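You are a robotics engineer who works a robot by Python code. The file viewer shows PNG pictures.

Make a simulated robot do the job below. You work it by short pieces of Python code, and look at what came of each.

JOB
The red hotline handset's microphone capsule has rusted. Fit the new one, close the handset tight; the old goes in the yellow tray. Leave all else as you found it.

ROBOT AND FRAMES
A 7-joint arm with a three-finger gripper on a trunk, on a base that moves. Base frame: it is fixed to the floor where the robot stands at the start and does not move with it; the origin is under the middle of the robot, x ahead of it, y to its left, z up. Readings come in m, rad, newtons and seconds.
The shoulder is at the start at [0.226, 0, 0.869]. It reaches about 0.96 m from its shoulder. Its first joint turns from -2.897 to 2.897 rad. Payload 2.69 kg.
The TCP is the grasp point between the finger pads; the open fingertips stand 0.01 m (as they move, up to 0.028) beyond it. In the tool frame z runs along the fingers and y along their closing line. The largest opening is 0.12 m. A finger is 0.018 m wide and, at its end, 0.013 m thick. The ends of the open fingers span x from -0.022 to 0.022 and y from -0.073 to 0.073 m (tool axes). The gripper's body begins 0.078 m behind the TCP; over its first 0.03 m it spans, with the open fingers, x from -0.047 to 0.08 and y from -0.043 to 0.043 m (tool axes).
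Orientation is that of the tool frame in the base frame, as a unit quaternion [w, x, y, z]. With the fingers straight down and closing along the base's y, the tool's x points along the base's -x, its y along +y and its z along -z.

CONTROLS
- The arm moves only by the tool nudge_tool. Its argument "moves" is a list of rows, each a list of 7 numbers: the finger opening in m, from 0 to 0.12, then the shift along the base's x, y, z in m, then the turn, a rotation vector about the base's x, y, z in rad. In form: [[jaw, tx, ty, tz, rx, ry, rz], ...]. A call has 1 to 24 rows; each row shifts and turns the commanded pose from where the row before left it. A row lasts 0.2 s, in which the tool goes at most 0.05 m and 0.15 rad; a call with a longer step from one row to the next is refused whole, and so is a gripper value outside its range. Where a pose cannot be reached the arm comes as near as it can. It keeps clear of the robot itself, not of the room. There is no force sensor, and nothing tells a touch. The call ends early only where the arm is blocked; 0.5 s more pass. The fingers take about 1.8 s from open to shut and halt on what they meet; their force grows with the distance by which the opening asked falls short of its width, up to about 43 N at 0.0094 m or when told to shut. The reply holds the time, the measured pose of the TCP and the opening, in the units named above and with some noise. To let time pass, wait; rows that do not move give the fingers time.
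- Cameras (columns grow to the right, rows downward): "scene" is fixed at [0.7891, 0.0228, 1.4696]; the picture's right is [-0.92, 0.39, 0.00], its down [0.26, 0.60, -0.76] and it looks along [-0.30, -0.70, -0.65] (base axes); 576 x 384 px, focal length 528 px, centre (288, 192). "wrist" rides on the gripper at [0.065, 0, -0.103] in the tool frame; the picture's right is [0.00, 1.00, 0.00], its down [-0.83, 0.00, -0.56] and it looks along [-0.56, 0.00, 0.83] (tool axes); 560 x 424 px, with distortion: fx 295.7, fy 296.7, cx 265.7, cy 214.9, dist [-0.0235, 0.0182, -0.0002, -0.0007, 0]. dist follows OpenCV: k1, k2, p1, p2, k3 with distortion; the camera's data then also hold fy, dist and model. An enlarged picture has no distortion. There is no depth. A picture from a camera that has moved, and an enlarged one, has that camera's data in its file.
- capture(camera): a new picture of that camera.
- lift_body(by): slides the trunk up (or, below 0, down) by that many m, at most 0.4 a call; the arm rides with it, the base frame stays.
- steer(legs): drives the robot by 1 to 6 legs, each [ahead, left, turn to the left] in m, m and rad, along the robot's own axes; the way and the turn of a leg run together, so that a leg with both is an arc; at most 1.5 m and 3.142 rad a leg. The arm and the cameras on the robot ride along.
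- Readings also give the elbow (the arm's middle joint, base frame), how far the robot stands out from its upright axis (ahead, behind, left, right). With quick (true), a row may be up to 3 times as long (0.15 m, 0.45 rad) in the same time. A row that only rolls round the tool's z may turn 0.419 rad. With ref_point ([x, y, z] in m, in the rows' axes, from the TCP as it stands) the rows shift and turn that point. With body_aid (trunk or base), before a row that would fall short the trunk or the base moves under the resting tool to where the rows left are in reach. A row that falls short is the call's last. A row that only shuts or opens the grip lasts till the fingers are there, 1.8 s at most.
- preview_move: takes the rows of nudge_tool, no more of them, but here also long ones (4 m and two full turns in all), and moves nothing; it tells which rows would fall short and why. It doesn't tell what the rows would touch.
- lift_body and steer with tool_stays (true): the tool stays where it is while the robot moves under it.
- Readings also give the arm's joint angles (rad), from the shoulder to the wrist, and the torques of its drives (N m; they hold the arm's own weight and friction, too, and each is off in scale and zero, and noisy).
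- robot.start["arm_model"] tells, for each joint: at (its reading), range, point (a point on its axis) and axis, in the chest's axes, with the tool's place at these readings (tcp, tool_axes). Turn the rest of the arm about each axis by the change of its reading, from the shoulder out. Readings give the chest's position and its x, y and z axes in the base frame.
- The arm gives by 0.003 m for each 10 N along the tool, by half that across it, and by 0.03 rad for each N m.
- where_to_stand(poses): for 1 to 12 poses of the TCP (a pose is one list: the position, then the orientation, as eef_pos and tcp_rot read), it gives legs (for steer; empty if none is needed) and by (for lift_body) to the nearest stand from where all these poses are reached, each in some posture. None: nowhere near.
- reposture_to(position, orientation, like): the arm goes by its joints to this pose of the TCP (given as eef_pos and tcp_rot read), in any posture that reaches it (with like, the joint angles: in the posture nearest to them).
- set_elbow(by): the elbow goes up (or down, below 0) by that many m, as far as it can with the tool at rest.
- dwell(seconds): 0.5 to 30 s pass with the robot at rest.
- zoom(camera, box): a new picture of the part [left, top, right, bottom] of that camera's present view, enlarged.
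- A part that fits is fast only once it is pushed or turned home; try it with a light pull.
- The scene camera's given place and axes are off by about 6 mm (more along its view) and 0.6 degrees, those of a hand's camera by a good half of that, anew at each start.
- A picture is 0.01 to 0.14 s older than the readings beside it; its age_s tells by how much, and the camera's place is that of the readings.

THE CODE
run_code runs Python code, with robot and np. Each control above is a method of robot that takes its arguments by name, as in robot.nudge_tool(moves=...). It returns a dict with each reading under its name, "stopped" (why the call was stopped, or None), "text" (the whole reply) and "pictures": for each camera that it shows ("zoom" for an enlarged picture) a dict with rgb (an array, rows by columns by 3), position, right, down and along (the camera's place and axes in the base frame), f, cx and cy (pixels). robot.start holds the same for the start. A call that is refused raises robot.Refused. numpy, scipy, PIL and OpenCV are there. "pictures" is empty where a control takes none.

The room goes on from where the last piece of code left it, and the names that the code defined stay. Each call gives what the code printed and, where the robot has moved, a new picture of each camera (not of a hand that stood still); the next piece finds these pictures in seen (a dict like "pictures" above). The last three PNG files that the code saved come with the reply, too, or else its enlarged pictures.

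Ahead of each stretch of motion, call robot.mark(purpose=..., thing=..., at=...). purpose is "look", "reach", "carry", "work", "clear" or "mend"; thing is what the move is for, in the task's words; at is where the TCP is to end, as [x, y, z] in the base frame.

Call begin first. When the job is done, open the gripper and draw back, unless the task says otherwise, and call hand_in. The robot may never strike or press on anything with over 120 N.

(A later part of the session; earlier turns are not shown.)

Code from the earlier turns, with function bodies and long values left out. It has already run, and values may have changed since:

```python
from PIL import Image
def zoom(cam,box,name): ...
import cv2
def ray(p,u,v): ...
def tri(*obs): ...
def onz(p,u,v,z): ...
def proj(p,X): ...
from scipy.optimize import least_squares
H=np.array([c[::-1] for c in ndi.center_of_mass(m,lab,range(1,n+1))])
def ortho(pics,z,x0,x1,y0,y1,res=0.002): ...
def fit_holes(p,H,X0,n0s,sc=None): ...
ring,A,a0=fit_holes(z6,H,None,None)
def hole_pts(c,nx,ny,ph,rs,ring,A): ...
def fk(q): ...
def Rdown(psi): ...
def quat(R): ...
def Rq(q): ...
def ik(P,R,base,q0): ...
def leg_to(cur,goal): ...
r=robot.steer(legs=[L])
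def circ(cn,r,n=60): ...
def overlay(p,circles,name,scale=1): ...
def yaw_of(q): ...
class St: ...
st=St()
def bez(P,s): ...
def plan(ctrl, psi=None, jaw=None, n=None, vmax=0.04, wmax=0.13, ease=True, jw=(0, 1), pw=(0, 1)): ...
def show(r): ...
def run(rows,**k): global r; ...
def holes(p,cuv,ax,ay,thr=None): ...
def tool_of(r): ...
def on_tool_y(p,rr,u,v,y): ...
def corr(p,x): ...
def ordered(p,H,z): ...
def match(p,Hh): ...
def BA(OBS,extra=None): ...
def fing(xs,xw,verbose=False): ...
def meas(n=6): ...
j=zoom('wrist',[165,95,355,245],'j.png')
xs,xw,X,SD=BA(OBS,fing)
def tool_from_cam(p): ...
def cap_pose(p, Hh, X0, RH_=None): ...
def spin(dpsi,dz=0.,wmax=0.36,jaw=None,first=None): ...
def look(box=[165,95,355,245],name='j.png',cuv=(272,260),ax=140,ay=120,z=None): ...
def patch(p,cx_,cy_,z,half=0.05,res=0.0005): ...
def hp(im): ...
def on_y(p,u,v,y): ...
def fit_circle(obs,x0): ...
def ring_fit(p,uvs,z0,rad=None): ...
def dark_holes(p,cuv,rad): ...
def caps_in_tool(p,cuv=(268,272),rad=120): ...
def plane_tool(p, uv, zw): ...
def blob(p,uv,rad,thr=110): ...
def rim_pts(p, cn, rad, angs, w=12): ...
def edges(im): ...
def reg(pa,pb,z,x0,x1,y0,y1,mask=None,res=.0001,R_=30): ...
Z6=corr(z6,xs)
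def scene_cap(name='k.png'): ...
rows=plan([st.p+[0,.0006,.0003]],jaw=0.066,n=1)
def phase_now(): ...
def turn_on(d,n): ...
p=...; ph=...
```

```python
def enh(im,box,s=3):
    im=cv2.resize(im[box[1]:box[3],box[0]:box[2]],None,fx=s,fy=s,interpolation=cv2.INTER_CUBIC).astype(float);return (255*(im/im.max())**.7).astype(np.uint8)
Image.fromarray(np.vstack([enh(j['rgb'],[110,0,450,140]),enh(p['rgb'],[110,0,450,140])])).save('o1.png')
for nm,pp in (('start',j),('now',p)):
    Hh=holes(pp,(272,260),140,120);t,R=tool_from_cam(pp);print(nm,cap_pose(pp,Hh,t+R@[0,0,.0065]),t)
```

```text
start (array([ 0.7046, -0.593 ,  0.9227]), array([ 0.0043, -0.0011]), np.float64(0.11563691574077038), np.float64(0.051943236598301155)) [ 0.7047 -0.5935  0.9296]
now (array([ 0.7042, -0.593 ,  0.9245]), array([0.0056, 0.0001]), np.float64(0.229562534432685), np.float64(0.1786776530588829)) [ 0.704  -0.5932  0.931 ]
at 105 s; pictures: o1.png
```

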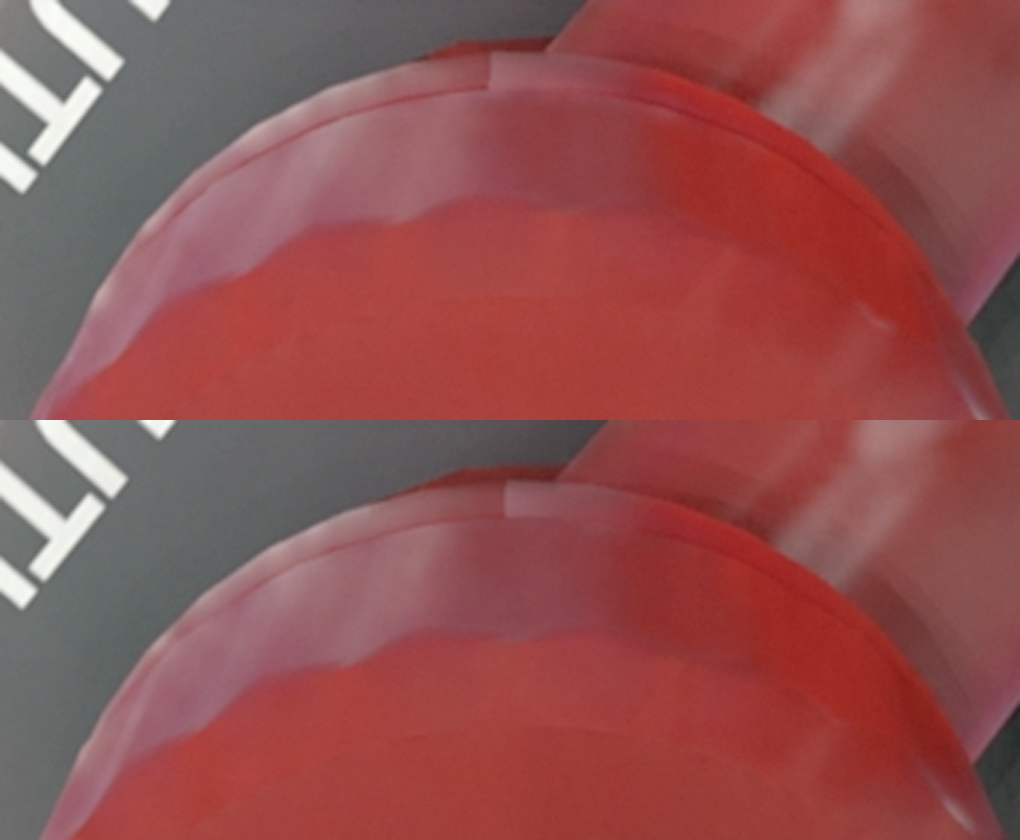

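```python
robot.mark(purpose="work",thing="mouthpiece cap: wind back to tighten it",at=[0.7045,-0.5928,0.9295])
st.jaw=0.072
run([[0.072,0,0,0,0,0,0]]+spin(3.3,-0.0008,wmax=0.39));p=look();k=scene_cap()
print(holes(k,(257,114),88,60).round(1).tolist(),st.psi)
```

```text
t 109.4 stopped None pos [0.7048, -0.5903, 0.9299] err mm [0.3 2.3 0.7] rot err [-0.001  -0.0017 -0.0034] grip 0.0719
  q [-0.705, 1.89, 1.356, 2.066, 1.19, 1.599, -0.49] tau [0.22, 12.75, -8.83, -2.97, 0.03, -0.12, -0.02]
tcp(cam) [ 0.7045 -0.5903  0.9298] err mm [-0.   2.3  0.6] yaw 2.0715 holes 37
cap [ 0.7045 -0.5914  0.9228] tilt [-0.0008 -0.0018] phase 0.2291 rms 0.29 in tool [0.0009 0.0005 0.007 ]
holes seen 7
[[199.4, 99.3], [189.8, 115.0], [188.3, 131.3], [216.2, 136.7], [195.6, 146.1], [210.4, 157.5], [231.3, 164.2]] 2.0699999999999994
at 109 s; pictures: scene, wrist, j.png, k.png
```

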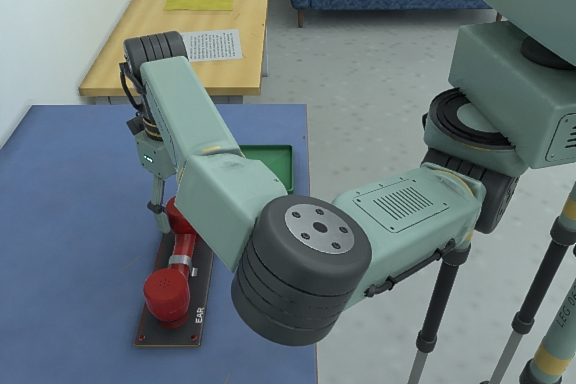

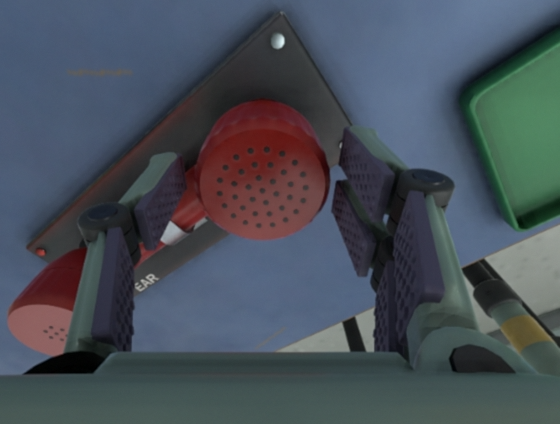

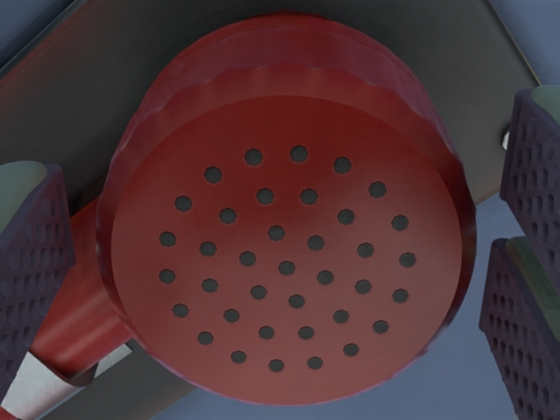

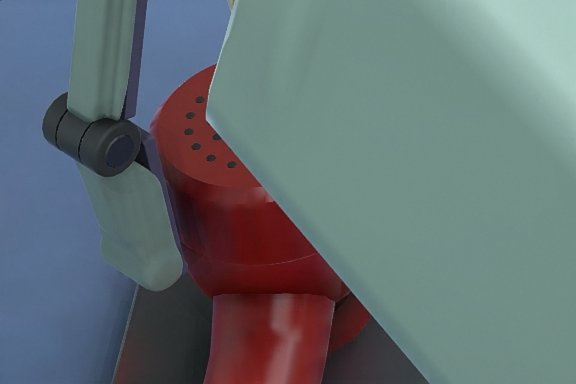

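```python
Hk=holes(k,(257,114),88,60);Hk=np.delete(Hk,3,0)
def rise(Hk,pk):
    q=corr(pk,xs);f=lambda z:[(np.linalg.norm(onz(q,*u,z[0])[:2]-onz(Z6,258.4116,116.5595,.9227)[:2])-RH0)*1000 for u in Hk]
    s=least_squares(f,[.9227],x_scale=.001);return (s.x[0]-.9227)*1000,s.fun.round(2)
RH0=np.mean([np.linalg.norm(onz(Z6,*u,.9227)-onz(Z6,258.4116,116.5595,.9227)) for u in H[ring==3]])
print('height vs start, mm',rise(Hk,k))
robot.mark(purpose="work",thing="mouthpiece cap: screw it tight",at=[0.7045,-0.5932,0.929])
rows=plan([st.p+[0,-.0007,0]],jaw=0.066,n=1);st.jaw=0.0
run(rows+[[0,0,0,0,0,0,0]])
ph,p=phase_now();print(ph)
for d_,n_ in [(-0.3,3)]*5:
    turn_on(d_,n_);ph2,p=phase_now();dph=(ph2-ph+np.pi/6)%(np.pi/3)-np.pi/6;ph=ph2
    print('   asked',d_,'cap turned',round(dph,3),'tau7',r['joint torques'][6])
    if abs(r['joint torques'][6])>0.3 or abs(dph-d_)>0.04 or r['stopped']:break
Image.fromarray(p['rgb']).save('j.png')
```

```text
height vs start, mm (np.float64(-0.45560686113399473), array([-0.04, -0.03,  0.01,  0.01, -0.01, -0.04]))
t 110.8 stopped None pos [0.705, -0.5924, 0.9301] err mm [0.5 0.9 0.9] rot err [-0.0017  0.001  -0.0034] grip 0.0576
  q [-0.7, 1.89, 1.358, 2.063, 1.19, 1.597, -0.492] tau [0.14, 12.98, -8.96, -3.35, -0.12, 0.02, 0.04]
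0.22517763286448178
t 111.8 stopped None pos [0.7044, -0.5915, 0.9303] err mm [-0.1  1.8  1.1] rot err [ 0.0003 -0.0028  0.0262] grip 0.0565
  q [-0.693, 1.855, 1.339, 2.065, 1.211, 1.632, -0.232] tau [1.18, 12.84, -9.91, -1.59, -0.28, -0.32, 0.85]
   asked -0.3 cap turned -0.2 tau7 0.85
at 112 s; pictures: scene, wrist, j.png
```

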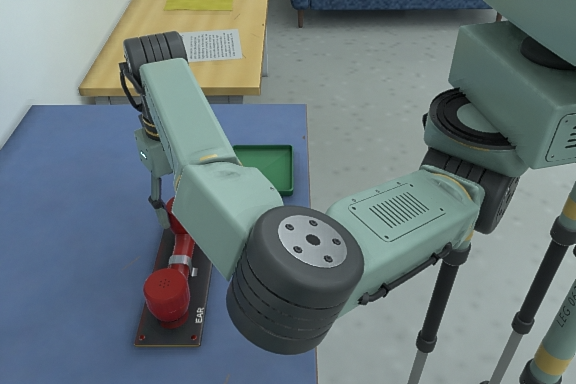

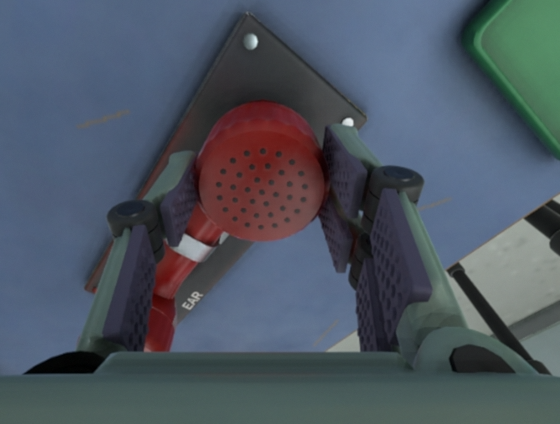

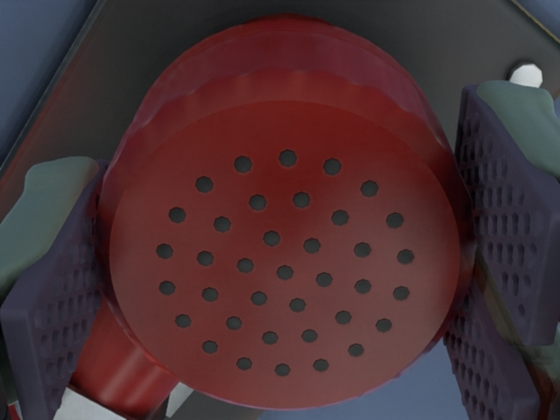

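```python
turn_on(-0.12,2);ph2,p=phase_now();dph=(ph2-ph+np.pi/6)%(np.pi/3)-np.pi/6;ph=ph2
print('cap turned',round(dph,3),'phase',ph,'tau7',r['joint torques'][6])
```

```text
t 112.6 stopped None pos [0.7046, -0.5932, 0.9302] err mm [0.1 0.1 1. ] rot err [-0.0027 -0.0029  0.017 ] grip 0.0565
  q [-0.688, 1.84, 1.33, 2.065, 1.223, 1.644, -0.112] tau [1.72, 12.88, -9.02, -1.29, -0.93, 0.45, 0.78]
cap turned -0.001 phase 0.024006007169764143 tau7 0.78
at 113 s; pictures: scene, wrist, 181_zoom.png
```

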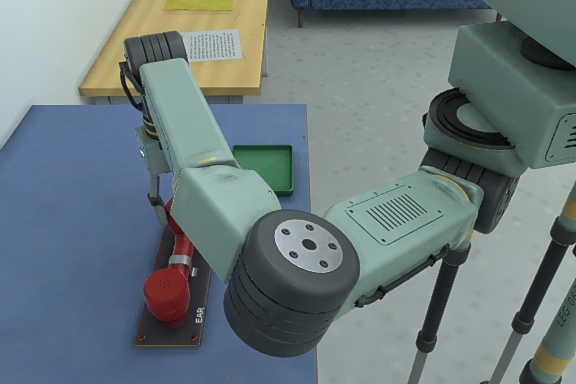

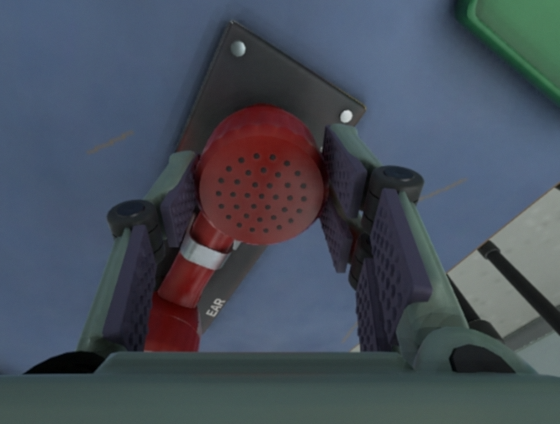

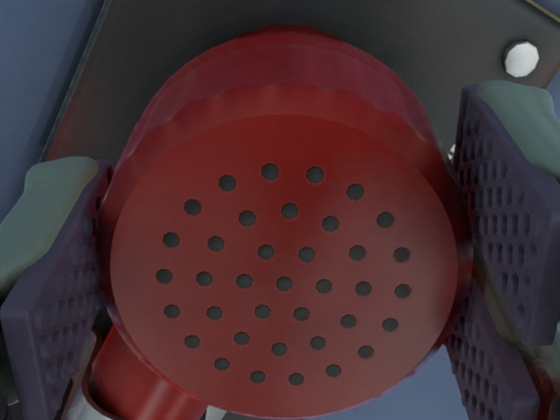

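```python
goal=np.array([0.62,-0.55,1.06])
robot.mark(purpose="clear",thing="mouthpiece cap of the red handset",at=goal.tolist())
st.jaw=0.075;rows=[[0.075,0,0,0,0,0,0]];p0=st.p.copy()
rows+=plan([p0+[0,0,.10],goal],jaw=0.12,vmax=0.04)
pv=robot.preview_move(moves=rows)['text'];print(pv)
run(rows)
k=scene_cap();kk=zoom('scene',[100,130,330,360],'kk.png')
```

```text
every row is in reach
t 114.9 stopped None pos [0.6209, -0.5499, 1.0595] err mm [ 0.9  0.1 -0.5] rot err [-0.0015  0.0014 -0.0042] grip 0.1202
  q [-0.817, 1.988, 0.956, 2.117, 0.876, 1.81, -0.192] tau [0.57, 11.28, -6.92, -5.37, -0.15, 0.05, 0.02]
centre hole [258.8469 117.8876] rise mm -0.45
kk.png (384, 576, 3) {'position': array([0.7891, 0.0228, 1.4696]), 'right': array([-0.9205,  0.3909,  0.    ]), 'down': array([ 0.256 ,  0.6028, -0.7557]), 'along': array([-0.2954, -0.6956, -0.6549]), 'f': 880.7, 'cx': 409.9, 'cy': 103.5, 'age_s': 0.109}
at 115 s; pictures: scene, wrist, k.png, kk.png
```

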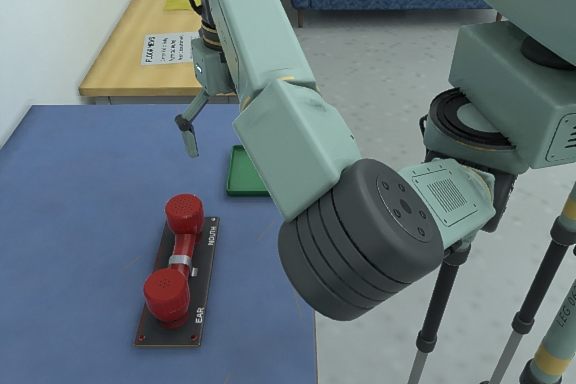

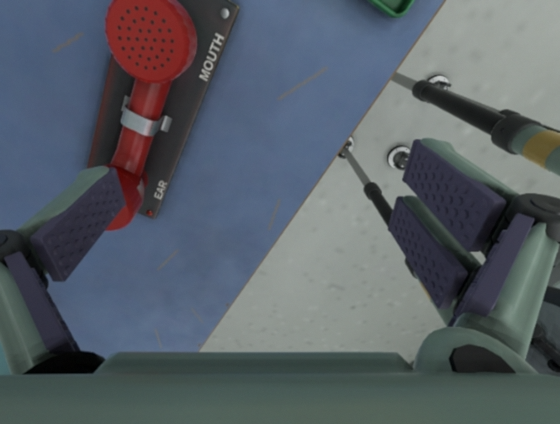

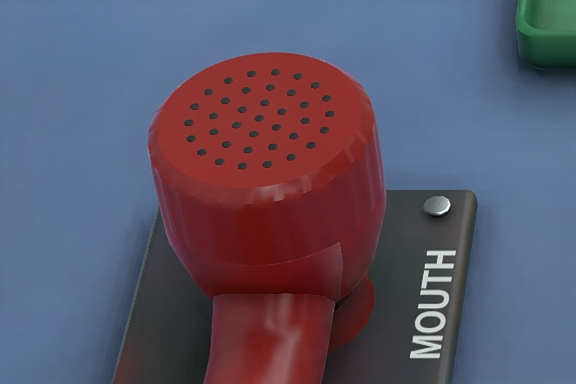

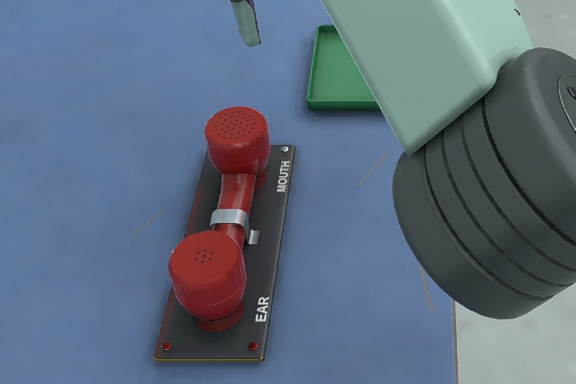

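Request:
hand_in()

```text
Handed in.
```

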